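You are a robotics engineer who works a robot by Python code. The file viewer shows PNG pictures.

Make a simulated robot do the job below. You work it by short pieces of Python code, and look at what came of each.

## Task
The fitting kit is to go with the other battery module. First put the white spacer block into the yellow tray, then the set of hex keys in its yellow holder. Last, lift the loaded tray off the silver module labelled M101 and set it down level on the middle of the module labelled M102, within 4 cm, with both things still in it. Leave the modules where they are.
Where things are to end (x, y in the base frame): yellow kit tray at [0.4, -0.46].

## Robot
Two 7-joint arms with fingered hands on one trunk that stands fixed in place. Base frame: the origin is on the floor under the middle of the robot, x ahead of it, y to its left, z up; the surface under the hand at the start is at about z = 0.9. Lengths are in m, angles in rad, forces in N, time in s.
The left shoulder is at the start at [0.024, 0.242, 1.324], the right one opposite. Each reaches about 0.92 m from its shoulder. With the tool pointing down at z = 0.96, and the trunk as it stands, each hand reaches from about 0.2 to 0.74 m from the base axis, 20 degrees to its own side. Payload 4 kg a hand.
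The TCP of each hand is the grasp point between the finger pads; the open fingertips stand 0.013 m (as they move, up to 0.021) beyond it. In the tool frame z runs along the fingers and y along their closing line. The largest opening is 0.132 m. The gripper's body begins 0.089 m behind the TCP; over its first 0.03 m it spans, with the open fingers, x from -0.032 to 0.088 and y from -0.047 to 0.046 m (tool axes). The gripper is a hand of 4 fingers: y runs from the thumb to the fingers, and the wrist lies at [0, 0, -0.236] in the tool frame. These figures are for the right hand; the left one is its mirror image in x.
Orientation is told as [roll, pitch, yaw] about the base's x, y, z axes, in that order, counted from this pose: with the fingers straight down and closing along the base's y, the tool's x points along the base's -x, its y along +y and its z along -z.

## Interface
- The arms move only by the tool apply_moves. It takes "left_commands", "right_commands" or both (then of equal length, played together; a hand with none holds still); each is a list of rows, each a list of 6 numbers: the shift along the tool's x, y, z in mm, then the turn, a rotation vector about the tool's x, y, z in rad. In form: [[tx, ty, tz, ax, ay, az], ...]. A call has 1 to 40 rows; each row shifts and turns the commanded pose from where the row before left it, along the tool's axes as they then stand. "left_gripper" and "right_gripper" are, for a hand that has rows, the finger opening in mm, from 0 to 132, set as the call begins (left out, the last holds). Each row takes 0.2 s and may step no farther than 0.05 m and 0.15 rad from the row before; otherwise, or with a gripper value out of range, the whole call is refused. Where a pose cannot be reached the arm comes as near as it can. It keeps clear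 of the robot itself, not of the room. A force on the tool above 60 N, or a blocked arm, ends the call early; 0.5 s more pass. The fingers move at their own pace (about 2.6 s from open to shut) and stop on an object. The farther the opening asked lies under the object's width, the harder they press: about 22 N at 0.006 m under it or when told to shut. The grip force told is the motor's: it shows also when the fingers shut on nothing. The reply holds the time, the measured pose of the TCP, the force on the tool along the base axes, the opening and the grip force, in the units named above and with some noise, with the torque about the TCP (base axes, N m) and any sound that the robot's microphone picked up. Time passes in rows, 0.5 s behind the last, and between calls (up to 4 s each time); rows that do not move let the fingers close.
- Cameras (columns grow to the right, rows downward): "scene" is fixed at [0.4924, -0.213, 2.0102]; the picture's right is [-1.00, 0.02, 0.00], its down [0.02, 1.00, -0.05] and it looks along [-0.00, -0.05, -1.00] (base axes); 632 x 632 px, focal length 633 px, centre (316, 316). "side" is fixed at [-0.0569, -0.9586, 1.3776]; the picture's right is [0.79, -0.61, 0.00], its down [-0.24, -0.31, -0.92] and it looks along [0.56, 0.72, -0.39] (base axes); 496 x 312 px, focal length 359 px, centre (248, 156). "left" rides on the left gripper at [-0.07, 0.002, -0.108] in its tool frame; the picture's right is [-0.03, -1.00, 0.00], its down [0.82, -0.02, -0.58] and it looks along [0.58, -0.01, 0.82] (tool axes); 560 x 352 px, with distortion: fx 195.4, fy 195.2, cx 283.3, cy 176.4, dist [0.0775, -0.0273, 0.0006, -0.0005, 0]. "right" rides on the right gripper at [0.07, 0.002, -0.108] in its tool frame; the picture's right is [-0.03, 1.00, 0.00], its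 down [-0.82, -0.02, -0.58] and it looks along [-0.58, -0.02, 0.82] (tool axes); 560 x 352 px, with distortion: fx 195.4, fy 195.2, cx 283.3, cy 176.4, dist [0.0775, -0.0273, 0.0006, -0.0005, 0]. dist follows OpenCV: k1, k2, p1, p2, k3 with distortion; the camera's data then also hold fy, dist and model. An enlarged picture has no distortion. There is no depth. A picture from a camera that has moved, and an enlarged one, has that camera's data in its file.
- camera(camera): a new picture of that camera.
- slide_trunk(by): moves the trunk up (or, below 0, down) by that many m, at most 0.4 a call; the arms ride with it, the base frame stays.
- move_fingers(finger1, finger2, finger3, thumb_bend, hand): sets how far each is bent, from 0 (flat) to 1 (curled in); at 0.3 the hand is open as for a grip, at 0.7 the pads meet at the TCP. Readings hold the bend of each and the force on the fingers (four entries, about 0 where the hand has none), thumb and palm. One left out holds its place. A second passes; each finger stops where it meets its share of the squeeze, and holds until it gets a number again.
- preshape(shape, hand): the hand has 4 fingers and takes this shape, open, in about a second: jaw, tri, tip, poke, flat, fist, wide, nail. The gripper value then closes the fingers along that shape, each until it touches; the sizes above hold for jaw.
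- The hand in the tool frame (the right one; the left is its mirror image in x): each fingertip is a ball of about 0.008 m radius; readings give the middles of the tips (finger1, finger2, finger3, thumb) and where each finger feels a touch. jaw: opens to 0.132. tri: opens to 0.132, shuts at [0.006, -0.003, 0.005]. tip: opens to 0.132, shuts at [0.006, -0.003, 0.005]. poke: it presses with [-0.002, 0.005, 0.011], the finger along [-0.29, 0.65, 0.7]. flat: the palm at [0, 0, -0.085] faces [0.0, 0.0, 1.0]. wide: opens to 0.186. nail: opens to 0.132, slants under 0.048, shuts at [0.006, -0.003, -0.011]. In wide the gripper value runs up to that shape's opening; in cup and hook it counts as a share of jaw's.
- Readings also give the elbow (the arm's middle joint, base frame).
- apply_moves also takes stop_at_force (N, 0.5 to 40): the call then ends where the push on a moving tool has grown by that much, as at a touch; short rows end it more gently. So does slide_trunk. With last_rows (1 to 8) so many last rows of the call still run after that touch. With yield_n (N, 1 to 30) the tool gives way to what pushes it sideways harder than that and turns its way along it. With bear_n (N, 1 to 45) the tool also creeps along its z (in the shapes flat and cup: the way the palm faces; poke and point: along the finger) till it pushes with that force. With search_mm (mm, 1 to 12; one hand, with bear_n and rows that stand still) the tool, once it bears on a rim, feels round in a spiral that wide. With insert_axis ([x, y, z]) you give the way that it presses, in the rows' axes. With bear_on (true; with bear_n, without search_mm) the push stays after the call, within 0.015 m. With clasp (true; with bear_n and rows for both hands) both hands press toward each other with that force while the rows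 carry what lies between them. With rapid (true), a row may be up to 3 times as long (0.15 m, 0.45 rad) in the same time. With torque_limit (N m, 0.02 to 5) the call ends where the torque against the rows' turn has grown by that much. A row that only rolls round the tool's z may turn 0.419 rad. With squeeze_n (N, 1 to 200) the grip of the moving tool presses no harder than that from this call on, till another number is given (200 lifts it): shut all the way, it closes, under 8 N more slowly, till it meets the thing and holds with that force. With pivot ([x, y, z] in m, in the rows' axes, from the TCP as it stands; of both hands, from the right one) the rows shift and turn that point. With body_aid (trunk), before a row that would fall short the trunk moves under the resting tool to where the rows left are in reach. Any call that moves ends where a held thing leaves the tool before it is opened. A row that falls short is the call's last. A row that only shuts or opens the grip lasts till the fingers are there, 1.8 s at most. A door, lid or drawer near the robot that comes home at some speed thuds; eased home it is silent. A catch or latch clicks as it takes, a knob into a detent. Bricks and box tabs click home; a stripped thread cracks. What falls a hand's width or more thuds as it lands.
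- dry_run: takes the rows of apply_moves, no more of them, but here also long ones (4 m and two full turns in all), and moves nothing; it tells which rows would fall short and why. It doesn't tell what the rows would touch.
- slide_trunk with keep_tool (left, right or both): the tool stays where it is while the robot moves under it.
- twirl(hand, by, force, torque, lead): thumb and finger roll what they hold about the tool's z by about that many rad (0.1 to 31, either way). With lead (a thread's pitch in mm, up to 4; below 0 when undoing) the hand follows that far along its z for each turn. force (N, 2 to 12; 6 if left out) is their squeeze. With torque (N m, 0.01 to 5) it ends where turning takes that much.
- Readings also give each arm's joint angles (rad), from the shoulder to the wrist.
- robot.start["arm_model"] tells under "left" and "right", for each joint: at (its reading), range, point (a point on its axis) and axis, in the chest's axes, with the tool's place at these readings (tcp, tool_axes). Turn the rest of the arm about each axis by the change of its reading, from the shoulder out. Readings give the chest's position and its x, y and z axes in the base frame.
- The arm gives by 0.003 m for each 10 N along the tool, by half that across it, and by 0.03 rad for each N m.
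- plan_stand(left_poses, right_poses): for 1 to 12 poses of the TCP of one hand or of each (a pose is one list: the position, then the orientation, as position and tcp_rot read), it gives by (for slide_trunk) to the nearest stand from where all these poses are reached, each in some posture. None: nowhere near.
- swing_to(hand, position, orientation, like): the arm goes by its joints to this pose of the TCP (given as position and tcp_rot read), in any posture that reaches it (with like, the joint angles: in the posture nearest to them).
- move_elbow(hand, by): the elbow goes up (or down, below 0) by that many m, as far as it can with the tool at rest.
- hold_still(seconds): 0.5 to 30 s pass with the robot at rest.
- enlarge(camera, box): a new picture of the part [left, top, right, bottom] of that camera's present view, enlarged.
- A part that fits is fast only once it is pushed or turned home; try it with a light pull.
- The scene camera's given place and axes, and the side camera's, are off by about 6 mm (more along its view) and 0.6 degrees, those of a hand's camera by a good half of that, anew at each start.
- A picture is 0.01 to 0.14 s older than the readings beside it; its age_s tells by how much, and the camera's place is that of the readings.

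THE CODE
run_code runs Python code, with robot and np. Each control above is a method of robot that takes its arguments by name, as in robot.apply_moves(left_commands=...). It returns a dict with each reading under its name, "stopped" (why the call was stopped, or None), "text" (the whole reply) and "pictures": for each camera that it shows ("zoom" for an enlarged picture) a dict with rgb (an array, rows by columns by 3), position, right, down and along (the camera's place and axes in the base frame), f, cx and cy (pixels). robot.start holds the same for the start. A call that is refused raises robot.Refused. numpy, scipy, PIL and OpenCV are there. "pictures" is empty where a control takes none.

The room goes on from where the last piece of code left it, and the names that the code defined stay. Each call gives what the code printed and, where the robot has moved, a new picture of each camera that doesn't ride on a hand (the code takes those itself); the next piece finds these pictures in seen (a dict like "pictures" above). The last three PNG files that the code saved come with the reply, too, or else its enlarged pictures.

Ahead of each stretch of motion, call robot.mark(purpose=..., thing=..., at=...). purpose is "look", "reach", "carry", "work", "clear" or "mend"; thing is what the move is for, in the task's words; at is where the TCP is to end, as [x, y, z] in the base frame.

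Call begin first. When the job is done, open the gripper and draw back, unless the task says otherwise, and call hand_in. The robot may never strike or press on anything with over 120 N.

Request:
begin()

```text
The code runs in /workdir/runs/start0.
t: 0.0
left_position: [0.4707, 0.0124, 1.1867]
left_tcp_rot: [0.001, -0.001, 0.0]
left_ft_force: [0.1, 0.2, -0.2]
left_torque: [-0.01, 0.0, -0.03]
left_gripper_width: 0.1317
left_gripper_force: 0.1
left_shape: jaw
left_bend: [0.3, 0.3, 0.3, 0.3]
left_finger forces: [0.0, 0.0, 0.0, 0.0, 0.1, 0.1]
left_fingertips: [[-0.0178, 0.0738, 0.0048], [0.0175, 0.074, 0.0055], [0.018, -0.0738, 0.0052], [-0.0181, -0.0736, 0.0048]]
left_joint angles: [1.611, 0.284, -1.319, 1.625, -1.531, 1.827, -0.22]
left_elbow: [0.3717, 0.314, 1.3412]
right_position: [0.3657, -0.2963, 1.2499]
right_tcp_rot: [0.003, 0.0, -0.001]
right_ft_force: [-0.2, -0.5, 0.6]
right_torque: [-0.01, 0.02, 0.02]
right_gripper_width: 0.132
right_gripper_force: 0.1
right_shape: jaw
right_bend: [0.3, 0.3, 0.3, 0.3]
right_finger forces: [0.0, 0.0, 0.0, 0.0, 0.0, 0.1]
right_fingertips: [[0.0181, 0.0745, 0.0046], [-0.0184, 0.0741, 0.0051], [-0.0174, -0.074, 0.0049], [0.018, -0.0751, 0.0048]]
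right_joint angles: [-0.208, 2.354, 0.408, 2.136, -0.86, 1.255, 2.276]
right_elbow: [0.1105, -0.4839, 1.5696]
trunk travel left (down, up): [-0.55, 0.205]
chest position: [0.0044, -0.0, 1.3234]
chest axes: [[0.9999, 0.0002, -0.0153], [-0.0002, 1.0, 0.0], [0.0153, 0.0, 0.9999]]
at 0 s; pictures: scene, side
```

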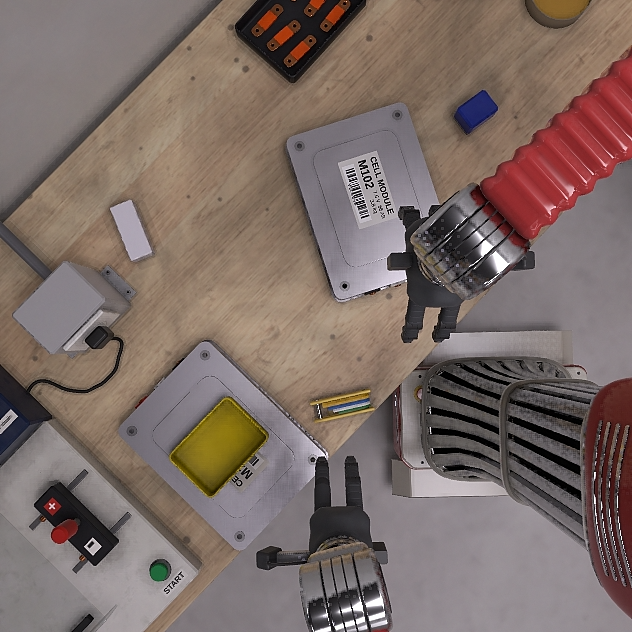

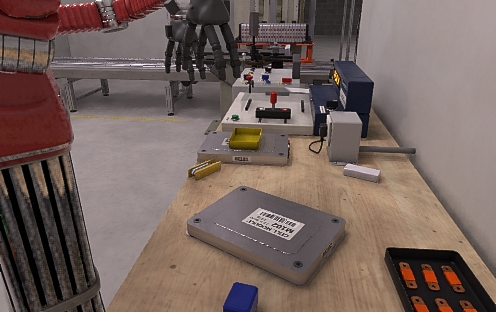

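```python
import numpy as np, json
from PIL import Image
print({k:(v if k not in('pictures','text') else None) for k,v in robot.start.items()})
for k,p in robot.start['pictures'].items():
    print(k,{a:b for a,b in p.items() if a!='rgb'})
def zoom(cam,box,name):
    r=robot.enlarge(camera=cam,box=box)
    p=r['pictures']['zoom']
    Image.fromarray(p['rgb']).save(name)
    print(name,p['rgb'].shape,{a:b for a,b in p.items() if a!='rgb'})
    return p
z1=zoom('scene',[150,370,290,510],'z1.png')
z2=zoom('scene',[290,355,395,460],'z2.png')
z3=zoom('scene',[80,180,185,285],'z3.png')
```

```text
{'stopped': None, 'text': None, 't': 0.0, 'left_position': [0.4707, 0.0124, 1.1867], 'left_tcp_rot': [0.001, -0.001, 0.0], 'left_ft_force': [0.1, 0.2, -0.2], 'left_torque': [-0.01, 0.0, -0.03], 'left_gripper_width': 0.1317, 'left_gripper_force': 0.1, 'left_shape': 'jaw', 'left_bend': [0.3, 0.3, 0.3, 0.3], 'left_finger forces': [0.0, 0.0, 0.0, 0.0, 0.1, 0.1], 'left_fingertips': [[-0.0178, 0.0738, 0.0048], [0.0175, 0.074, 0.0055], [0.018, -0.0738, 0.0052], [-0.0181, -0.0736, 0.0048]], 'left_joint angles': [1.611, 0.284, -1.319, 1.625, -1.531, 1.827, -0.22], 'left_elbow': [0.3717, 0.314, 1.3412], 'right_position': [0.3657, -0.2963, 1.2499], 'right_tcp_rot': [0.003, 0.0, -0.001], 'right_ft_force': [-0.2, -0.5, 0.6], 'right_torque': [-0.01, 0.02, 0.02], 'right_gripper_width': 0.132, 'right_gripper_force': 0.1, 'right_shape': 'jaw', 'right_bend': [0.3, 0.3, 0.3, 0.3], 'right_finger forces': [0.0, 0.0, 0.0, 0.0, 0.0, 0.1], 'right_fingertips': [[0.0181, 0.0745, 0.0046], [-0.0184, 0.0741, 0.0051], [-0.0174, -0.074, 0.0049], [0.018, -0.0751, 0.0048]], 'right_joint angles': [-0.208, 2.354, 0.408, 2.136, -0.86, 1.255, 2.276], 'right_elbow': [0.1105, -0.4839, 1.5696], 'trunk travel left (down, up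)': [-0.55, 0.205], 'chest position': [0.0044, -0.0, 1.3234], 'chest axes': [[0.9999, 0.0002, -0.0153], [-0.0002, 1.0, 0.0], [0.0153, 0.0, 0.9999]], 'pictures': None, 'arm_model': {'left': {'at': [1.61164, 0.28414, -1.31895, 1.62543, -1.53013, 1.82806, -0.22061], 'range': [[-1.15192, 2.96706], [-0.40143, 2.56563], [-2.56563, 2.56563], [0.03491, 2.51327], [-2.86234, 2.86234], [-2.00713, 2.00713], [-3.00197, 3.00197]], 'point': [[0.019, 0.1705, 0.0015], [0.019, 0.2424, 0.0015], [0.1207, 0.2722, 0.0057], [0.3662, 0.3129, 0.0236], [0.4179, 0.2214, 0.0522], [0.4641, 0.012, 0.1094], [0.4649, 0.012, 0.0544]], 'axis': [[0.0, -1.0, 0.0], [-0.0415, 0.0, 0.9991], [-0.9591, -0.2804, -0.0399], [0.11, -0.2392, -0.9647], [-0.2081, 0.9435, -0.2577], [0.9756, 0.2193, 0.0148], [-0.0152, 0.0001, 0.9999]], 'slides': [False, False, False, False, False, False, False], 'tcp': [0.4677, 0.012, -0.1269], 'tool_axes': [[-0.9999, -0.0004, -0.0152], [-0.0004, 1.0, -0.0001], [0.0152, -0.0001, -0.9999]]}, 'right': {'at': [-0.20839, 2.35532, 0.40893, 2.13646, -0.86062, 1.25542, 2.27678], 'range': [[-1.15192, 2.96706], [-0.40143, 2.56563], [-2.56563, 2.56563], [0.03491, 2.51327], [-2.86234, 2.86234], [-2.00713, 2.00713], [-3.00197, 3.00197]], 'point': [[0.019, -0.1704, 0.0015], [0.019, -0.2423, 0.0015], [0.0344, -0.3174, 0.0748], [0.0999, -0.4839, 0.2486], [0.1957, -0.4333, 0.2369], [0.3575, -0.2965, 0.1709], [0.3584, -0.2965, 0.1159]], 'axis': [[0.0, -1.0, 0.0], [-0.9785, 0.0, 0.2061], [0.1456, -0.7077, 0.6913], [-0.2552, 0.6483, 0.7174], [0.7289, 0.6164, -0.2978], [-0.6481, 0.7615, -0.0099], [0.0163, 0.0009, -0.9999]], 'slides': [False, False, False, False, False, False, False], 'tcp': [0.3613, -0.2963, -0.0655], 'tool_axes': [[-0.9999, 0.0008, -0.0163], [0.0008, 1.0, 0.0009], [0.0163, 0.0009, -0.9999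]]}}}
scene {'position': array([ 0.4924, -0.213 ,  2.0102]), 'right': array([-0.9997,  0.0224,  0.    ]), 'down': array([ 0.0223,  0.9984, -0.0522]), 'along': array([-0.0012, -0.0522, -0.9986]), 'f': 633.1, 'cx': 316.0, 'cy': 316.0, 'age_s': 0.021}
right {'position': array([ 0.2964, -0.2944,  1.3585]), 'right': array([0.0252, 0.9997, 0.0023]), 'down': array([ 0.8158, -0.0219,  0.578 ]), 'along': array([ 0.5778, -0.0127, -0.8161]), 'f': 195.4, 'cx': 283.3, 'cy': 176.4, 'fy': 195.2, 'dist': array([ 0.0775, -0.0273,  0.0006, -0.0005,  0.    ]), 'model': 'radial', 'age_s': 0.026}
left {'position': array([0.5391, 0.0122, 1.2938]), 'right': array([ 0.0264, -0.9997,  0.0014]), 'down': array([-0.8159, -0.0207,  0.5779]), 'along': array([-0.5777, -0.0165, -0.8161]), 'f': 195.4, 'cx': 283.3, 'cy': 176.4, 'fy': 195.2, 'dist': array([ 0.0775, -0.0273,  0.0006, -0.0005,  0.    ]), 'model': 'radial', 'age_s': 0.015}
side {'position': array([-0.0569, -0.9586,  1.3776]), 'right': array([ 0.7887, -0.6148,  0.    ]), 'down': array([-0.2425, -0.3111, -0.9189]), 'along': array([ 0.5649,  0.7247, -0.3945]), 'f': 359.4, 'cx': 248.0, 'cy': 156.0, 'age_s': 0.02}
z1.png (632, 632, 3) {'position': array([ 0.4924, -0.213 ,  2.0102]), 'right': array([-0.9997,  0.0224,  0.    ]), 'down': array([ 0.0223,  0.9984, -0.0522]), 'along': array([-0.0012, -0.0522, -0.9986]), 'f': 2858.2, 'cx': 749.4, 'cy': -243.8, 'age_s': 0.021}
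z2.png (632, 632, 3) {'position': array([ 0.4924, -0.213 ,  2.0102]), 'right': array([-0.9997,  0.0224,  0.    ]), 'down': array([ 0.0223,  0.9984, -0.0522]), 'along': array([-0.0012, -0.0522, -0.9986]), 'f': 3810.9, 'cx': 156.5, 'cy': -234.7, 'age_s': 0.021}
z3.png (632, 632, 3) {'position': array([ 0.4924, -0.213 ,  2.0102]), 'right': array([-0.9997,  0.0224,  0.    ]), 'down': array([ 0.0223,  0.9984, -0.0522]), 'along': array([-0.0012, -0.0522, -0.9986]), 'f': 3810.9, 'cx': 1420.5, 'cy': 818.6, 'age_s': 0.021}
at 0 s; pictures: z1.png, z2.png, z3.png
```

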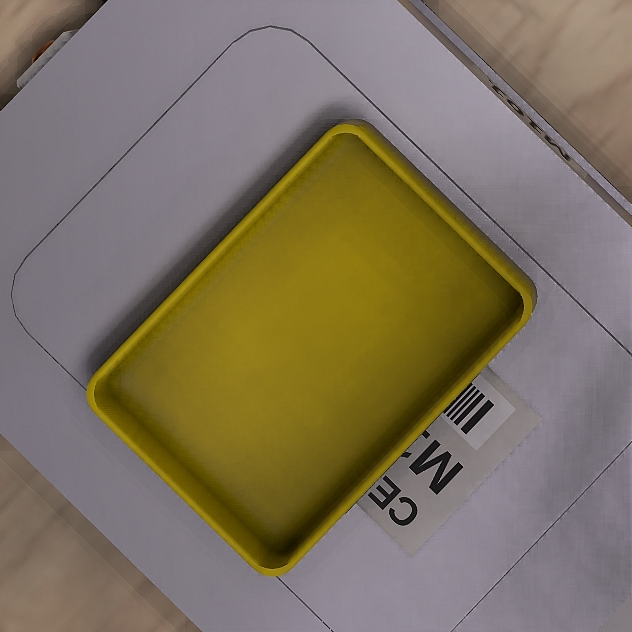

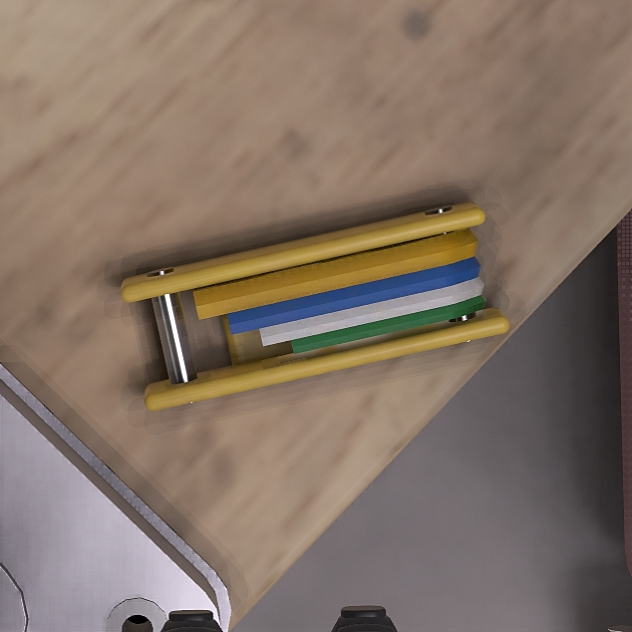

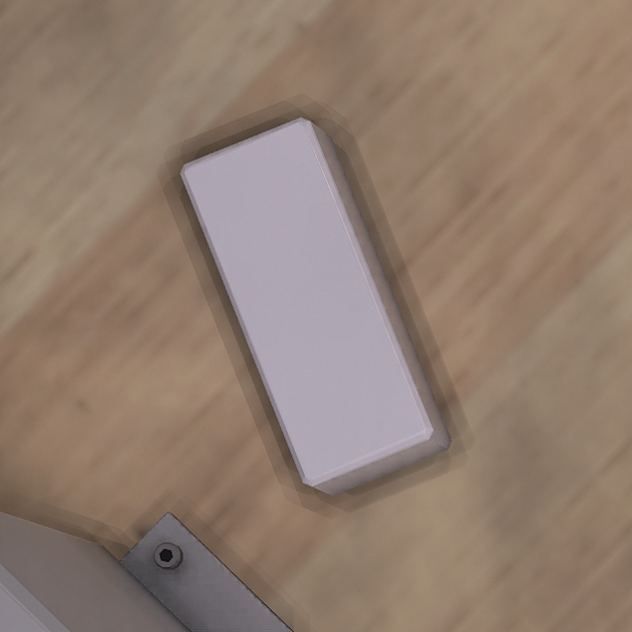

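```python
s1=zoom('side',[180,110,300,190],'s1.png')
s2=zoom('side',[320,140,400,200],'s2.png')
s3=zoom('side',[175,170,365,300],'s3.png')
```

```text
s1.png (312, 496, 3) {'position': array([-0.0569, -0.9586,  1.3776]), 'right': array([ 0.7887, -0.6148,  0.    ]), 'down': array([-0.2425, -0.3111, -0.9189]), 'along': array([ 0.5649,  0.7247, -0.3945]), 'f': 1401.6, 'cx': 279.2, 'cy': 179.4, 'age_s': 0.02}
s2.png (312, 496, 3) {'position': array([-0.0569, -0.9586,  1.3776]), 'right': array([ 0.7887, -0.6148,  0.    ]), 'down': array([-0.2425, -0.3111, -0.9189]), 'along': array([ 0.5649,  0.7247, -0.3945]), 'f': 1868.9, 'cx': -334.4, 'cy': 83.2, 'age_s': 0.02}
s3.png (312, 496, 3) {'position': array([-0.0569, -0.9586,  1.3776]), 'right': array([ 0.7887, -0.6148,  0.    ]), 'down': array([-0.2425, -0.3111, -0.9189]), 'along': array([ 0.5649,  0.7247, -0.3945]), 'f': 862.6, 'cx': 195.2, 'cy': -33.6, 'age_s': 0.02}
at 0 s; pictures: s1.png, s2.png, s3.png
```

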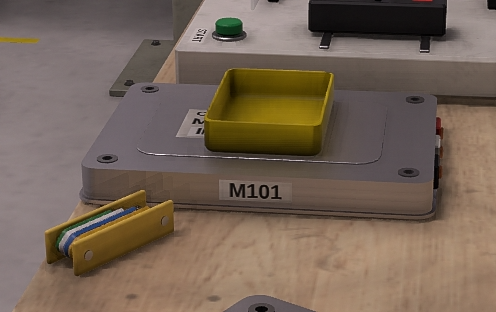

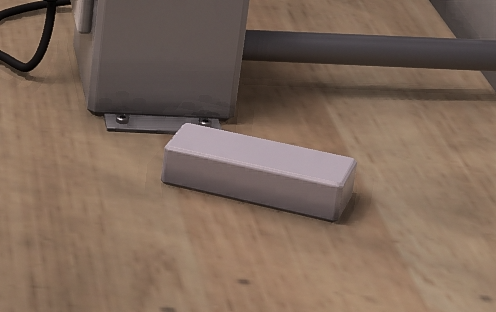

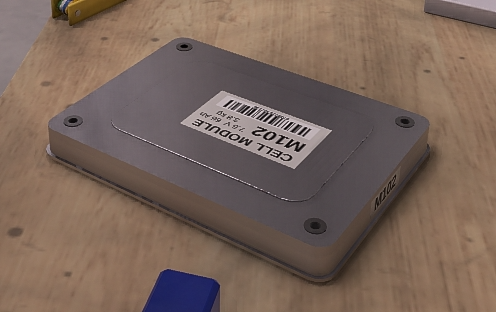

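```python
z4=zoom('scene',[260,90,480,310],'z4.png')
for c in ['left','right']:
    r=robot.camera(camera=c); p=r['pictures'][c]
    Image.fromarray(p['rgb']).resize((1120,704),Image.LANCZOS).save(c+'.png')
    globals()['h0'+c]=p
```

```text
z4.png (632, 632, 3) {'position': array([ 0.4924, -0.213 ,  2.0102]), 'right': array([-0.9997,  0.0224,  0.    ]), 'down': array([ 0.0223,  0.9984, -0.0522]), 'along': array([-0.0012, -0.0522, -0.9986]), 'f': 1818.8, 'cx': 160.9, 'cy': 649.2, 'age_s': 0.021}
at 0 s; pictures: z4.png, left.png, right.png
```

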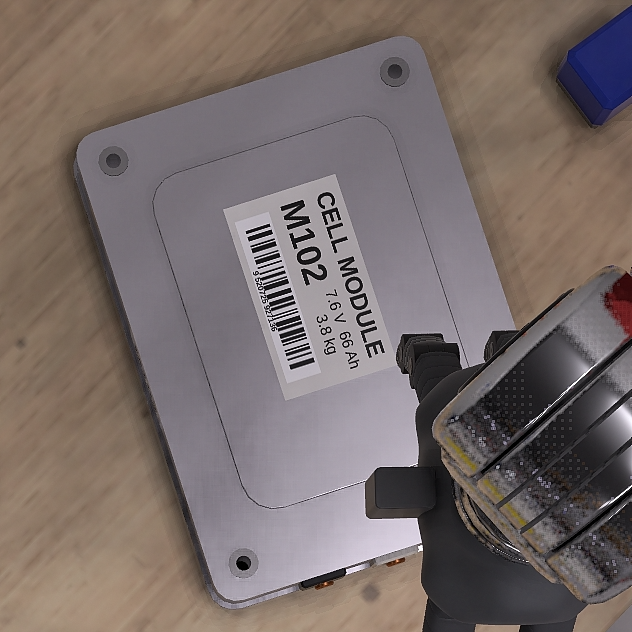

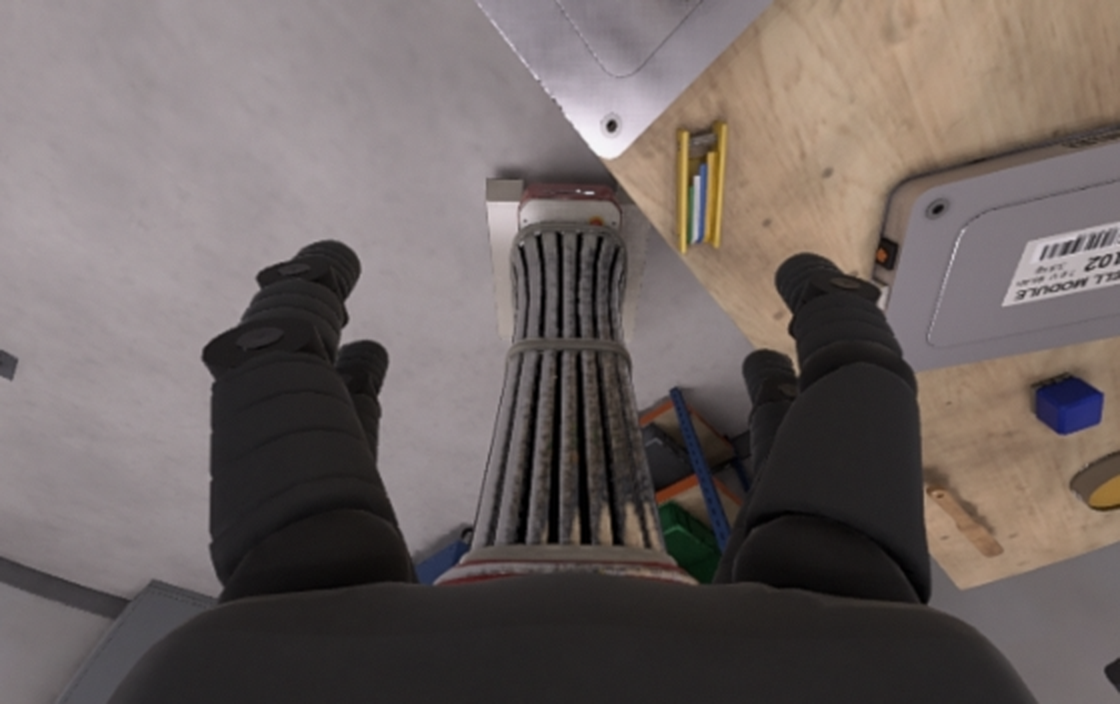

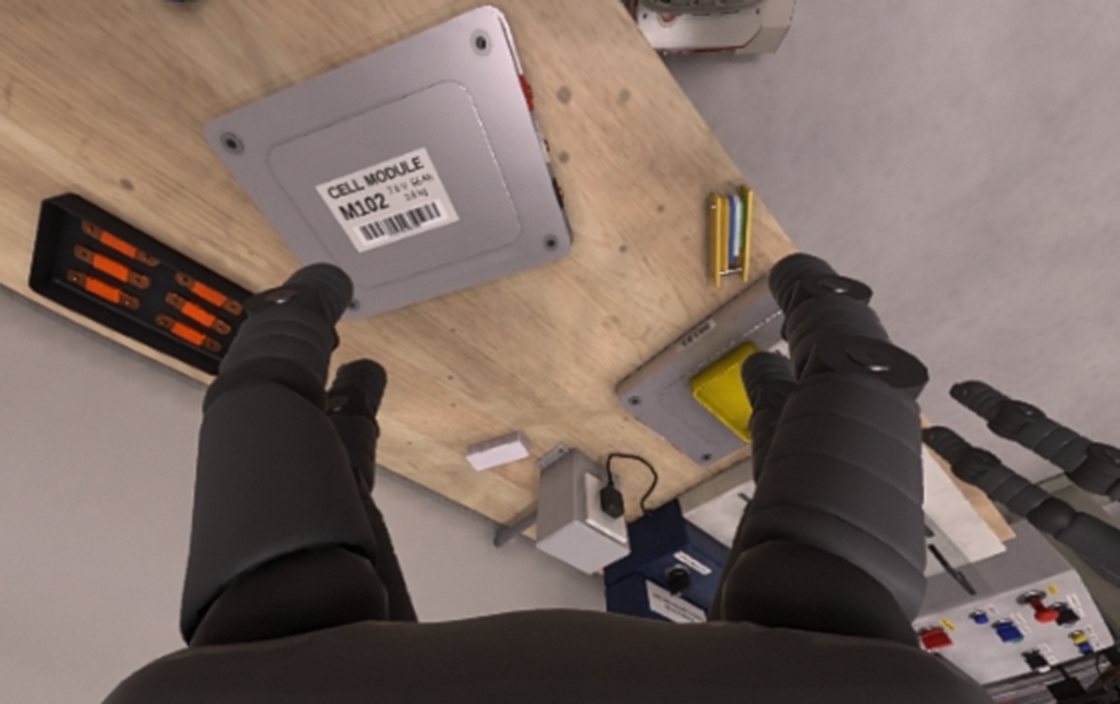

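```python
import cv2
def ray(p,u,v):
    if 'dist' in p and p.get('dist') is not None:
        K=np.array([[p['f'],0,p['cx']],[0,p['fy'],p['cy']],[0,0,1]])
        x,y=cv2.undistortPoints(np.array([[[u,v]]],float),K,np.array(p['dist'],float))[0,0]
    else:
        x,y=(u-p['cx'])/p['f'],(v-p['cy'])/p['f']
    d=np.array(p['along'])+x*np.array(p['right'])+y*np.array(p['down'])
    return np.array(p['position'],float),d/np.linalg.norm(d)
def onz(p,u,v,z):
    o,d=ray(p,u,v); return o+d*(z-o[2])/d[2]
def tri(*obs):
    A=np.zeros((3,3));b=np.zeros(3);rs=[]
    for p,u,v in obs:
        o,d=ray(p,u,v);M=np.eye(3)-np.outer(d,d);A+=M;b+=M@o;rs.append((M,o))
    X=np.linalg.solve(A,b)
    return X.round(4),[round(float(np.linalg.norm(M@(X-o))),4) for M,o in rs]
def proj(p,X):
    d=np.array(X)-p['position'];x,y,z=d@p['right'],d@p['down'],d@p['along']
    x/=z;y/=z
    if 'dist' in p:
        k1,k2,p1,p2,k3=p['dist'];r2=x*x+y*y;g=1+k1*r2+k2*r2*r2
        x,y=x*g+2*p1*x*y+p2*(r2+2*x*x),y*g+p1*(r2+2*y*y)+2*p2*x*y
    return np.array([p['cx']+p['f']*x,p['cy']+p.get('fy',p['f'])*y])
R0,L0=h0right,h0left
S0=robot.start['pictures']['scene']
print('A',tri((z4,113,160),(s3,404,121)),tri((z4,113,160),(s3,404,121),(R0,352/2,303/2)))
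print('B',tri((z4,395,71),(s3,315,225)),tri((z4,395,71),(s3,315,225),(R0,231/2,143/2)))
print('C',tri((z4,243,563),(s3,184,46)),tri((z4,243,563),(s3,184,46),(R0,551/2,242/2),(L0,937/2,208/2)), tri((R0,551/2,242/2),(L0,937/2,208/2)))
print('D',tri((s3,73,121),(R0,481/2,42/2)))
print('M101 holes')
print(tri((S0,205,355),(s1,408,172)),tri((S0,205,355),(s1,408,172),(R0,634/2,400/2)))
print(tri((S0,132,431),(s1,415,99)),tri((S0,132,431),(s1,415,99),(R0,707/2,457/2)))
print(tri((S0,313,460),(s1,107,158)),tri((S0,313,460),(s1,107,158),(L0,611/2,125/2)))
print(tri((S0,240,536),(s1,149,89)))
print('tray rim')
print(tri((z1,345,127),(s1,320,123)),tri((z1,530,305),(s1,207,119)),tri((z1,272,572),(s1,227,70)),tri((z1,90,395),(s1,332,73)))
print('block top')
print(tri((z3,182,170),(s2,356,160)),tri((z3,305,119),(s2,342,186)),tri((z3,433,434),(s2,164,149)),tri((z3,308,485),(s2,185,124)))
print('block bottom',tri((z3,451,443),(s2,162,181)))
print('hex',tri((z2,484,215),(s1,76,243)),tri((z2,124,292),(s1,172,201)),tri((z2,148,400),(s1,145,190)),tri((z2,508,322),(s1,45,231)))
print('hex hand',tri((L0,721/2,124/2),(R0,718/2,284/2)),tri((L0,683/2,131/2),(R0,746/2,280/2)),tri((L0,716/2,245/2),(R0,716/2,195/2)),tri((L0,683/2,251/2),(R0,750/2,189/2)))
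```

```text
A (array([ 0.5076, -0.5559,  0.9407]), [0.008, 0.008]) (array([ 0.5104, -0.554 ,  0.9398]), [0.0084, 0.0085, 0.004])
B (array([ 0.3391, -0.6074,  0.9426]), [0.0061, 0.0061]) (array([ 0.3432, -0.6051,  0.9399]), [0.0071, 0.0074, 0.0059])
C (array([ 0.4367, -0.3156,  0.9375]), [0.0059, 0.0059]) (array([ 0.4419, -0.3134,  0.9345]), [0.006, 0.0087, 0.0044, 0.0044]) (array([ 0.4462, -0.3137,  0.9316]), [0.0015, 0.0015])
D (array([ 0.2732, -0.3614,  0.9342]), [0.0057, 0.0057])
M101 holes
(array([ 0.6746, -0.2023,  0.9358]), [0.0076, 0.0076]) (array([ 0.6752, -0.2042,  0.9383]), [0.0058, 0.0097, 0.0041])
(array([ 0.7992, -0.0773,  0.9351]), [0.0077, 0.0077]) (array([ 0.7994, -0.0797,  0.9379]), [0.0057, 0.01, 0.0044])
(array([ 0.497 , -0.0239,  0.934 ]), [0.0054, 0.0054]) (array([ 0.5   , -0.0234,  0.9327]), [0.0036, 0.0077, 0.0049])
(array([0.6209, 0.1002, 0.933 ]), [0.0068, 0.0068])
tray rim
(array([ 0.6367, -0.1325,  0.9657]), [0.0056, 0.0056]) (array([ 0.5701, -0.0666,  0.9647]), [0.0061, 0.0061]) (array([0.6632, 0.0288, 0.9626]), [0.0088, 0.0088]) (array([ 0.7301, -0.0374,  0.9638]), [0.0064, 0.0064])
block top
(array([ 0.8359, -0.4567,  0.9276]), [0.009, 0.009]) (array([ 0.8008, -0.4709,  0.9275]), [0.0088, 0.0088]) (array([ 0.7649, -0.3797,  0.9258]), [0.0089, 0.0089]) (array([ 0.8009, -0.366 ,  0.9264]), [0.0085, 0.0085])
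block bottom (array([ 0.7651, -0.3804,  0.9057]), [0.0086, 0.0086])
hex (array([ 0.3982, -0.1383,  0.9287]), [0.0038, 0.0038]) (array([ 0.499 , -0.1177,  0.9276]), [0.0056, 0.0056]) (array([ 0.493 , -0.0875,  0.9281]), [0.0054, 0.0054]) (array([ 0.3912, -0.1075,  0.9289]), [0.005, 0.005])
hex hand (array([ 0.5071, -0.1152,  0.9219]), [0.0018, 0.0018]) (array([ 0.5021, -0.0849,  0.9246]), [0.0015, 0.0015]) (array([ 0.4067, -0.1377,  0.919 ]), [0.0009, 0.0009]) (array([ 0.4015, -0.1058,  0.9229]), [0.0007, 0.0007])
at 0 s; pictures: none, as the robot has not moved
```

```python
r1=zoom('right',[325,80,405,155],'r1.png')
l1=zoom('left',[290,45,400,135],'l1.png')
r2=zoom('right',[220,200,300,250],'r2.png')
```

```text
r1.png (350, 560, 3) {'position': array([ 0.2964, -0.2944,  1.3585]), 'right': array([0.0252, 0.9997, 0.0023]), 'down': array([ 0.8158, -0.0219,  0.578 ]), 'along': array([ 0.5778, -0.0127, -0.8161]), 'f': 926.8, 'cx': -99.0, 'cy': 449.4, 'age_s': 0.026}
l1.png (350, 560, 3) {'position': array([0.5391, 0.0122, 1.2938]), 'right': array([ 0.0264, -0.9997,  0.0014]), 'down': array([-0.8159, -0.0207,  0.5779]), 'along': array([-0.5777, -0.0165, -0.8161]), 'f': 780.3, 'cx': 39.4, 'cy': 511.5, 'age_s': 0.015}
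r2.png (350, 560, 3) {'position': array([ 0.2964, -0.2944,  1.3585]), 'right': array([0.0252, 0.9997, 0.0023]), 'down': array([ 0.8158, -0.0219,  0.578 ]), 'along': array([ 0.5778, -0.0127, -0.8161]), 'f': 1379.1, 'cx': 442.2, 'cy': -164.8, 'age_s': 0.026}
at 0 s; pictures: r1.png, l1.png, r2.png
```

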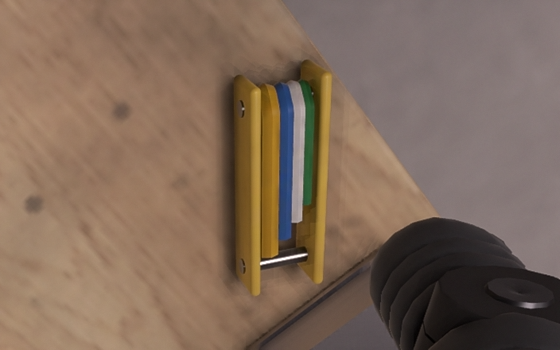

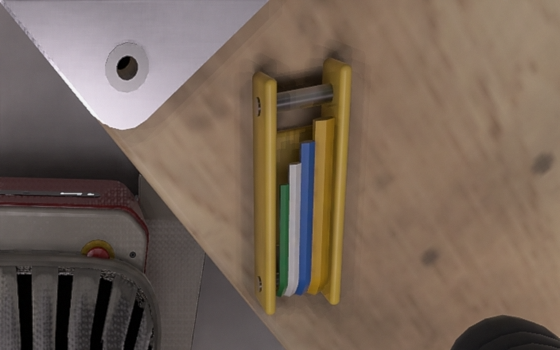

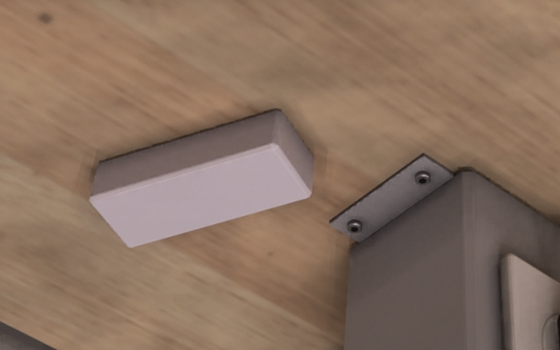

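```python
s4=zoom('side',[218,118,278,156],'s4.png')
s5=zoom('side',[178,150,234,186],'s5.png')
z5=zoom('scene',[105,330,335,560],'z5.png')
for n in ['s4','s5']:
    Image.open(n+'.png').resize((992,624),Image.LANCZOS).save(n+'.png')
for yaw in [0.37,0.37-np.pi/2,0.37+np.pi/2,0.37-np.pi]:
    try:
        r=robot.plan_stand(right_poses=[[0.80,-0.42,0.915,0,0,yaw]]);print(yaw,r['text'])
    except Exception as e: print(e)
```

```text
s4.png (312, 496, 3) {'position': array([-0.0569, -0.9586,  1.3776]), 'right': array([ 0.7887, -0.6148,  0.    ]), 'down': array([-0.2425, -0.3111, -0.9189]), 'along': array([ 0.5649,  0.7247, -0.3945]), 'f': 2950.8, 'cx': 248.0, 'cy': 312.0, 'age_s': 0.02}
s5.png (312, 496, 3) {'position': array([-0.0569, -0.9586,  1.3776]), 'right': array([ 0.7887, -0.6148,  0.    ]), 'down': array([-0.2425, -0.3111, -0.9189]), 'along': array([ 0.5649,  0.7247, -0.3945]), 'f': 3114.8, 'cx': 612.0, 'cy': 52.0, 'age_s': 0.02}
z5.png (632, 632, 3) {'position': array([ 0.4924, -0.213 ,  2.0102]), 'right': array([-0.9997,  0.0224,  0.    ]), 'down': array([ 0.0223,  0.9984, -0.0522]), 'along': array([-0.0012, -0.0522, -0.9986]), 'f': 1739.8, 'cx': 579.8, 'cy': -38.5, 'age_s': 0.021}
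0.37 by: None
-1.2007963267948965 by: None
1.9407963267948967 by: None
-2.771592653589793 by: None
at 0 s; pictures: scene, side, z5.png, s4.png, s5.png
```

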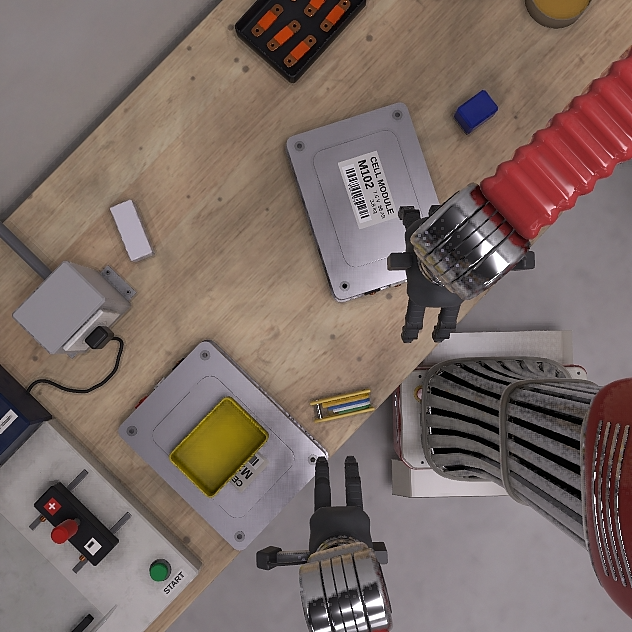

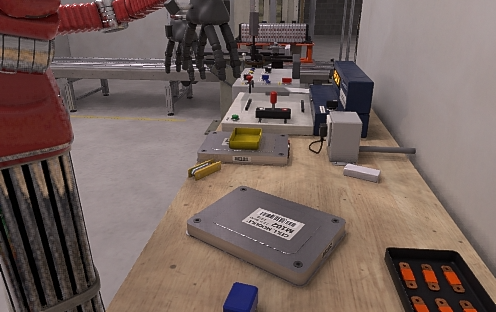

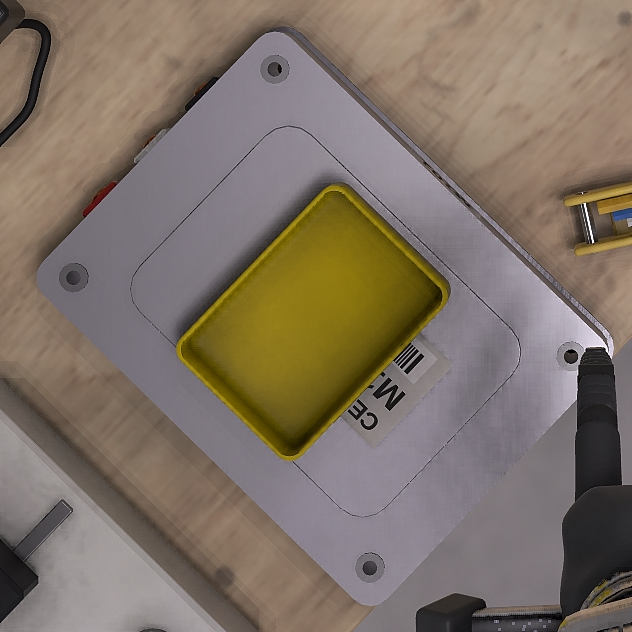

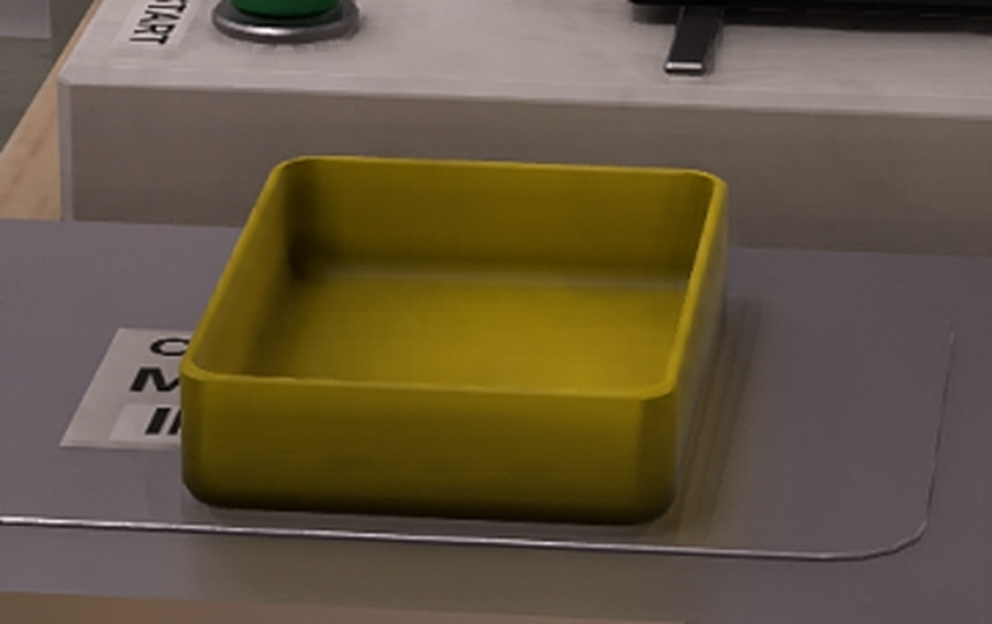

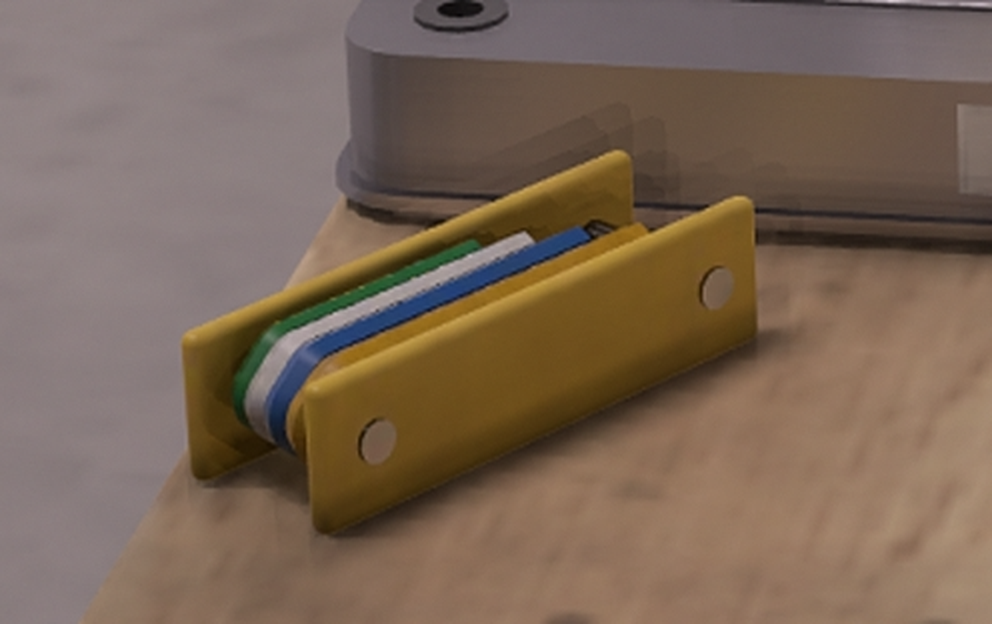

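```python
from scipy.optimize import least_squares
from scipy.spatial.transform import Rotation as Ro
OBS={
'A':[('S',z4,113,160),('D',s3,404,121),('R',R0,176,151.5)],
'B':[('S',z4,395,71),('D',s3,315,225),('R',R0,115.5,71.5)],
'C':[('S',z4,243,563),('D',s3,184,46),('R',R0,275.5,121),('L',L0,468.5,104)],
'Dd':[('D',s3,73,121),('R',R0,240.5,21)],
'E':[('S',z5,274,68),('D',s1,408,172),('R',R0,317,200)],
'F':[('S',z5,73,277),('D',s1,415,99),('R',R0,353.5,228.5)],
'G':[('S',z5,571,355),('D',s1,107,158),('L',l1,127,66)],
'H':[('S',z5,370,567),('D',s1,149,89)],
'h1':[('S',z2,440,211),('D',s5,188.5,220.5),('R',r1,242,109)],
'h2':[('S',z2,160,272),('D',s5,358,144),('R',r1,243,265)],
'k1':[('S',z2,416,22),('R',r1,121,110),('L',l1,430,257)],
'k2':[('R',r1,34,203),('L',l1,544,163)],
'sc1':[('S',z3,166,555),('R',r2,355,227),('D',s2,205,121)],
'sc2':[('R',r2,423,178),('D',s2,122,119)],
'b1':[('S',z3,182,170),('R',r2,130,247),('D',s2,356,160)],
'b2':[('S',z3,305,119),('R',r2,90,199),('D',s2,342,186)],
'b3':[('S',z3,433,434),('R',r2,275,145),('D',s2,164,149)],
'b4':[('S',z3,308,485),('R',r2,311,195),('D',s2,185,124)],
}
CAMS=['S','D','R','L']
SIG={'S':(0.005,0.007),'D':(0.005,0.007),'R':(0.003,0.004),'L':(0.003,0.004)}
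def corr(p,c):
    # c: shift (camera axes) and rotation (camera axes)
    M=np.array([p['right'],p['down'],p['along']]).T
    U,_,Vt=np.linalg.svd(M);M=U@Vt
    M2=M@Ro.from_rotvec(c[3:]).as_matrix()
    q=dict(p);q['position']=np.array(p['position'])+M@c[:3];q['right'],q['down'],q['along']=M2.T
    return q
def BA(OBS,same,fix=()):
    names=list(OBS)
    X0=np.array([tri(*[(o[1],o[2],o[3]) for o in OBS[n]])[0] for n in names])
    def res(v):
        C={c:v[6*i:6*i+6] for i,c in enumerate(CAMS)};X=dict(zip(names,v[24:].reshape(-1,3)))
        r=[]
        for c in CAMS:
            sp=np.array([1,1,1.6])*SIG[c][0]
            r+=list(C[c][:3]/sp)+list(C[c][3:]/SIG[c][1])
        for n in names:
            for c,p,u,w in OBS[n]:
                r+=list((proj(corr(p,C[c]),X[n])-[u,w])/(1.3 if p['f']>700 else 0.7))
        for g in same:
            zs=np.array([X[n][2] for n in g]);r+=list((zs-zs.mean())/0.0005)
        for n,z,s in fix: r.append((X[n][2]-z)/s)
        return np.array(r)
    s=least_squares(res,np.r_[np.zeros(24),X0.ravel()],loss='soft_l1')
    return {c:s.x[6*i:6*i+6] for i,c in enumerate(CAMS)},dict(zip(names,s.x[24:].reshape(-1,3))),s
same=[['A','B','C','Dd','E','F','G','H'],['k1','k2'],['b1','b2','b3','b4'],['h1','h2']]
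CC,XX,s=BA(OBS,same)
np.set_printoptions(precision=4,suppress=True,linewidth=150)
print(s.cost,np.abs(s.fun).max())
for c in CC:print(c,CC[c])
for n in XX:print(n,XX[n])
print('M102 centre',np.mean([XX[n] for n in ['A','B','C','Dd']],0))
```

```text
9.413637718829792 1.2914521708058349
S [ 0.0013  0.0024  0.0103 -0.0033 -0.005   0.0015]
D [ 0.0047 -0.0004 -0.0047  0.0012  0.0073  0.0031]
R [ 0.0002 -0.0006 -0.0005  0.0018  0.0023 -0.0002]
L [-0.0002  0.0002 -0.0023 -0.0002  0.      0.001 ]
A [ 0.5166 -0.5546  0.9344]
B [ 0.3479 -0.6045  0.9345]
C [ 0.4457 -0.3128  0.9343]
Dd [ 0.2768 -0.3631  0.9343]
E [ 0.6835 -0.2026  0.9343]
F [ 0.8081 -0.0785  0.9344]
G [ 0.5059 -0.0246  0.9344]
H [0.6302 0.0993 0.9343]
h1 [ 0.4184 -0.1361  0.9141]
h2 [ 0.4978 -0.1207  0.9141]
k1 [ 0.4223 -0.1893  0.8995]
k2 [ 0.4675 -0.2288  0.8997]
sc1 [ 0.8558 -0.3496  0.9056]
sc2 [ 0.8201 -0.3141  0.9049]
b1 [ 0.8447 -0.458   0.9232]
b2 [ 0.8095 -0.4718  0.923 ]
b3 [ 0.7737 -0.3803  0.9231]
b4 [ 0.8096 -0.3666  0.9231]
M102 centre [ 0.3967 -0.4587  0.9344]
at 0 s; pictures: none, as the robot has not moved
```

```python
cS=lambda p:corr(p,CC['S']);cD=lambda p:corr(p,CC['D']);cR=lambda p:corr(p,CC['R']);cL=lambda p:corr(p,CC['L'])
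# tray: yellow mask in z1
im=z1['rgb'].astype(int)
m=((im[...,0]-im[...,2])>35)&((im[...,1]-im[...,2])>30)&(im[...,2]<50)
n,lab,st,_=cv2.connectedComponentsWithStats(m.astype(np.uint8));m=(lab==1+np.argmax(st[1:,4]))
cnt=max(cv2.findContours(m.astype(np.uint8),cv2.RETR_EXTERNAL,cv2.CHAIN_APPROX_NONE)[0],key=len)[:,0]
for z in [0.963]:
    P=np.array([onz(cS(z1),u,v,z)[:2] for u,v in cnt])
    print(cv2.minAreaRect((P*1000).astype(np.float32)))
# height from side
print('rim near', [onz(cD(s4),u/2,v/2,z) for u,v in [(430,386)] for z in (0.96,0.963,0.966)], 'bottom near',onz(cD(s4),430/2,514/2,0.9335))
print('rim far', [onz(cD(s4),u/2,v/2,z) for u,v in [(500,162)] for z in (0.96,0.963,0.966)])
def box_draw(p,c,yaw,L,W,z0,z1_,img,sc=1,col=(255,0,0)):
    a=np.array([np.cos(yaw),np.sin(yaw),0]);b=np.array([-a[1],a[0],0])
    for z in (z0,z1_):
        q=[proj(p,np.array([c[0],c[1],z])+a*L/2*i+b*W/2*j)*sc for i,j in[(1,1),(1,-1),(-1,-1),(-1,1)]]
        cv2.polylines(img,[np.round(np.array(q)*16).astype(np.int32)],True,col,1,cv2.LINE_AA,4)
    return img
print('hex corners',tri((cS(z2),484,215),(cD(s5),305/2,385/2)),tri((cS(z2),123,292),(cD(s5),750/2,198/2)),tri((cS(z2),146,400),(cD(s5),628/2,152/2)),tri((cS(z2),509,322),(cD(s5),183/2,335/2)))
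print([onz(cS(z2),u,v,0.927) for u,v in [(300,243),(320,378)]])
print('hex bottom',onz(cD(s5),325/2,533/2,0.8997),onz(cD(s5),757/2,341/2,0.8997))
```

```text
((657.6810913085938, -53.157135009765625), (141.95025634765625, 100.19425964355469), 44.91132736206055)
rim near [array([ 0.6183, -0.0929,  0.96  ]), array([ 0.6135, -0.0992,  0.963 ]), array([ 0.6087, -0.1054,  0.966 ])] bottom near [ 0.6166 -0.095   0.9335]
rim far [array([0.7158, 0.0074, 0.96  ]), array([0.7103, 0.0005, 0.963 ]), array([ 0.7047, -0.0065,  0.966 ])]
hex corners (array([ 0.4063, -0.1354,  0.9279]), [0.0003, 0.0003]) (array([ 0.5083, -0.1165,  0.9272]), [0.0002, 0.0002]) (array([ 0.5025, -0.0863,  0.9274]), [0.0, 0.0]) (array([ 0.4002, -0.1055,  0.9278]), [0.0003, 0.0003])
[array([ 0.4583, -0.1289,  0.927 ]), array([ 0.4536, -0.0912,  0.927 ])]
hex bottom [ 0.4079 -0.1354  0.8997] [ 0.508  -0.1181  0.8997]
at 0 s; pictures: none, as the robot has not moved
```

```python
R_0=np.diag([-1.,1,-1])
def Rrpy(rpy): return Ro.from_euler('xyz',rpy).as_matrix()@R_0
def rpyR(R): return Ro.from_matrix(R@R_0.T).as_euler('xyz')
def Ryp(yaw,pitch=0,roll=0): return Rrpy([roll,pitch,yaw])
def stand(poses,hand='right'):
    r=robot.plan_stand(**{hand+'_poses':[list(map(float,p))+list(map(float,rpyR(R))) for p,R in poses]})
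    return r.get('by'),r['text']
blk=np.array([0.8094,-0.4192,0.915]);byaw=np.radians(111.2)
for x in [0.70,0.72,0.74,0.76,0.78,0.80]:
    print(x,stand([([x,-0.42,0.915],Ryp(0.37))]))
print('width grasp (tool z leaning toward -69deg)')
for t in [15,25,35,45,55,65]:
    R=Ryp(byaw-np.pi,-np.radians(t)); print(t,R[:,2],stand([(blk,R)])[0], stand([(blk,Ryp(byaw,np.radians(t)))])[0])
print('end grasp')
for t in [10,20,30,40,50,60]:
    R=Ryp(byaw-np.pi/2,-np.radians(t)); print(t,R[:,2],stand([(blk,R)])[0])
```

```text
0.7 (None, 'by: None')
0.72 (None, 'by: None')
0.74 (None, 'by: None')
0.76 (None, 'by: None')
0.78 (None, 'by: None')
0.8 (None, 'by: None')
width grasp (tool z leaning toward -69deg)
15 [ 0.0936 -0.2413 -0.9659] None None
25 [ 0.1528 -0.394  -0.9063] None None
35 [ 0.2074 -0.5348 -0.8192] None None
45 [ 0.2557 -0.6593 -0.7071] None None
55 [ 0.2962 -0.7637 -0.5736] -0.5 -0.5
65 [ 0.3277 -0.845  -0.4226] -0.5 -0.5
end grasp
10 [ 0.1619  0.0628 -0.9848] None
20 [ 0.3189  0.1237 -0.9397] None
30 [ 0.4662  0.1808 -0.866 ] None
40 [ 0.5993  0.2324 -0.766 ] -0.4
50 [ 0.7142  0.277  -0.6428] -0.4
60 [ 0.8074  0.3132 -0.5   ] -0.4
at 0 s; pictures: scene, side
```

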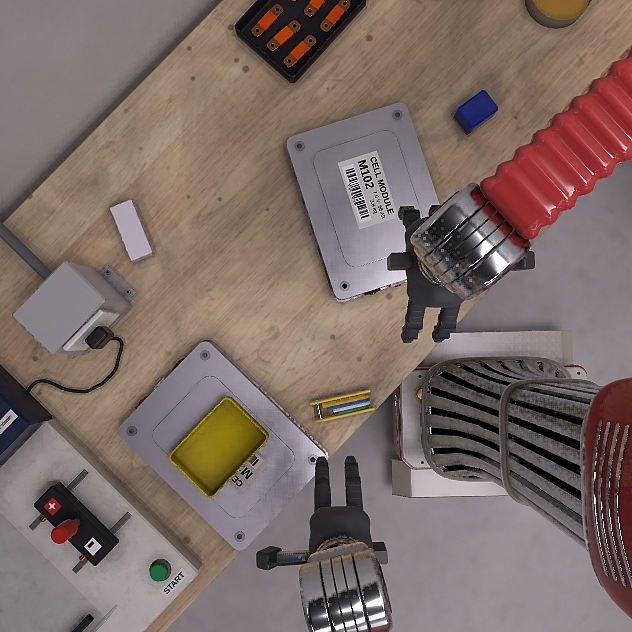

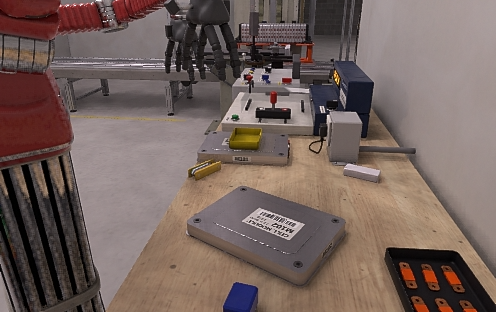

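```python
import time
t0=time.time()
for t in [0,40]:
    out=[]
    for x in np.arange(0.62,0.92,0.015):
        b=stand([([x,-0.2423,0.915],Ryp(0,-np.radians(t)))])[0]
        out.append((round(float(x),3),b))
        if b is None:break
    print(t,out,time.time()-t0)
print(robot.plan_stand(right_poses=[[0.66,-0.2423,0.915,0,0,0]]))
help(robot.dry_run)
```

```text
0 [(0.62, -0.3), (0.635, -0.3), (0.65, -0.3), (0.665, -0.3), (0.68, -0.3), (0.695, -0.3), (0.71, -0.4), (0.725, None)] 1.0304276943206787
40 [(0.62, 0.0), (0.635, 0.0), (0.65, 0.0), (0.665, 0.0), (0.68, -0.1), (0.695, -0.1), (0.71, -0.1), (0.725, -0.2), (0.74, -0.2), (0.755, -0.3), (0.77, -0.3), (0.785, -0.4), (0.8, -0.4), (0.815, -0.4), (0.83, -0.4), (0.845, -0.4), (0.86, -0.4), (0.875, -0.4), (0.89, None)] 3.410118818283081
{'stopped': None, 'text': 'by: -0.3', 'by': -0.3, 'pictures': {}}
Help on function call in module __main__:

call(**given)
at 0 s; pictures: scene, side
```

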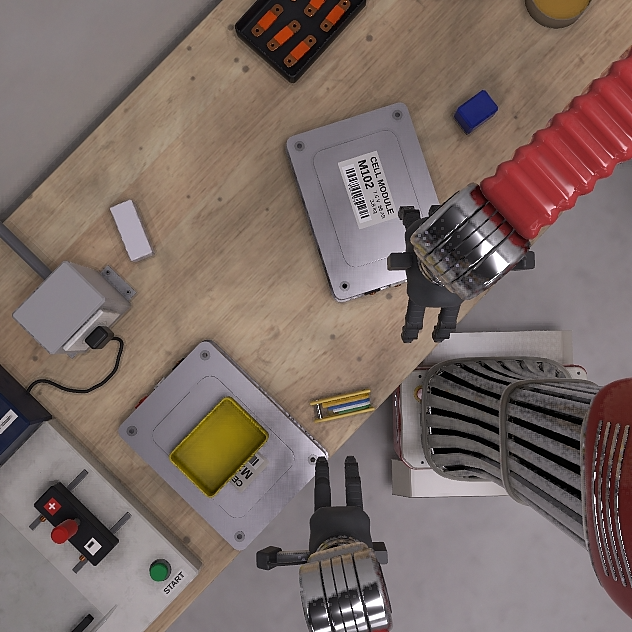

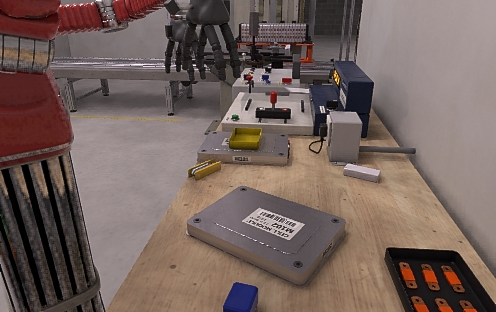

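```python
def row(p0,R0_,p1,R1):
    return list(map(float,np.r_[R0_.T@(np.array(p1)-p0)*1000,Ro.from_matrix(R0_.T@R1).as_rotvec()]))
ST=robot.start
def pose(r,h='right'): return np.array(r[h+'_position']),Rrpy(r[h+'_tcp_rot'])
p0,Rr0=pose(ST)
for x in [0.62,0.66,0.70]:
    r=robot.dry_run(right_commands=[row(p0,Rr0,[x,-0.2423,0.915],Ryp(0))]);print(x,r['text'])
print(r.keys())
r=robot.dry_run(right_commands=[row(p0,Rr0,blk,Ryp(byaw-np.pi/2,-np.radians(40)))]);print(r['text'])
r=robot.dry_run(right_commands=[row(p0,Rr0,blk,Ryp(byaw-np.pi/2,-np.radians(0)))]);print(r['text'])
r=robot.dry_run(right_commands=[row(p0,Rr0,blk,Ryp(byaw-np.pi,-np.radians(40)))]);print(r['text'])
r=robot.dry_run(right_commands=[row(p0,Rr0,[0.658,-0.0525,0.95],Ryp(np.pi/4))]);print(r['text'])
```

```text
0.62 right hand would fall short: row 1 (row 1: joint 1, 2 at its end (1 is at the shoulder); short by 0.126 m and 0.0 rad; another posture of the arm reaches the last pose; with body_aid the robot looks for a place from which the rows are in reach)
right fingertips at the last pose, as now bent (base frame): [[0.602, -0.169, 0.912], [0.638, -0.169, 0.912], [0.638, -0.317, 0.912], [0.602, -0.317, 0.912]]
0.66 right hand would fall short: row 1 (row 1: joint 1, 2 at its end (1 is at the shoulder); short by 0.156 m and 0.0 rad; another posture of the arm reaches the last pose; with body_aid the robot looks for a place from which the rows are in reach)
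right fingertips at the last pose, as now bent (base frame): [[0.642, -0.169, 0.912], [0.678, -0.169, 0.912], [0.678, -0.317, 0.912], [0.642, -0.317, 0.912]]
0.7 right hand would fall short: row 1 (row 1: joint 1, 2 at its end (1 is at the shoulder); short by 0.187 m and 0.0 rad; the last pose is in reach with the trunk moved by -0.05 m; with body_aid the robot looks for a place from which the rows are in reach)
right fingertips at the last pose, as now bent (base frame): [[0.682, -0.169, 0.912], [0.718, -0.169, 0.912], [0.718, -0.317, 0.912], [0.682, -0.317, 0.912]]
dict_keys(['stopped', 'text', 'right hand would fall short', 'right fingertips at the last pose, as now bent (base frame)', 'pictures'])
right hand would fall short: row 1 (row 1: joint 1, 2 at its end (1 is at the shoulder); short by 0.159 m and 0.209 rad; the last pose is in reach with the trunk moved by -0.15 m; with body_aid the robot looks for a place from which the rows are in reach)
right fingertips at the last pose, as now bent (base frame): [[0.772, -0.355, 0.902], [0.798, -0.345, 0.925], [0.852, -0.483, 0.925], [0.826, -0.493, 0.902]]
right hand would fall short: row 1 (row 1: joint 1, 2 at its end (1 is at the shoulder); short by 0.249 m and 0.157 rad; no clear posture reaches the last pose from here; with body_aid the robot looks for a place from which the rows are in reach)
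right fingertips at the last pose, as now bent (base frame): [[0.766, -0.357, 0.912], [0.799, -0.344, 0.912], [0.853, -0.482, 0.913], [0.819, -0.495, 0.913]]
right hand would fall short: row 1 (row 1: joint 2, 7 at its end (1 is at the shoulder); short by 0.26 m and 0.646 rad; the last pose is in reach with the trunk moved by -0.35 m; with body_aid the robot looks for a place from which the rows are in reach)
right fingertips at the last pose, as now bent (base frame): [[0.874, -0.383, 0.902], [0.884, -0.409, 0.925], [0.746, -0.463, 0.925], [0.736, -0.437, 0.902]]
right hand would fall short: row 1 (row 1: joint 1, 2 at its end (1 is at the shoulder); short by 0.239 m and 0.384 rad; another posture of the arm reaches the last pose; with body_aid the robot looks for a place from which the rows are in reach)
right fingertips at the last pose, as now bent (base frame): [[0.593, -0.014, 0.946], [0.618, 0.012, 0.946], [0.723, -0.093, 0.947], [0.697, -0.118, 0.947]]
at 0 s; pictures: scene, side
```

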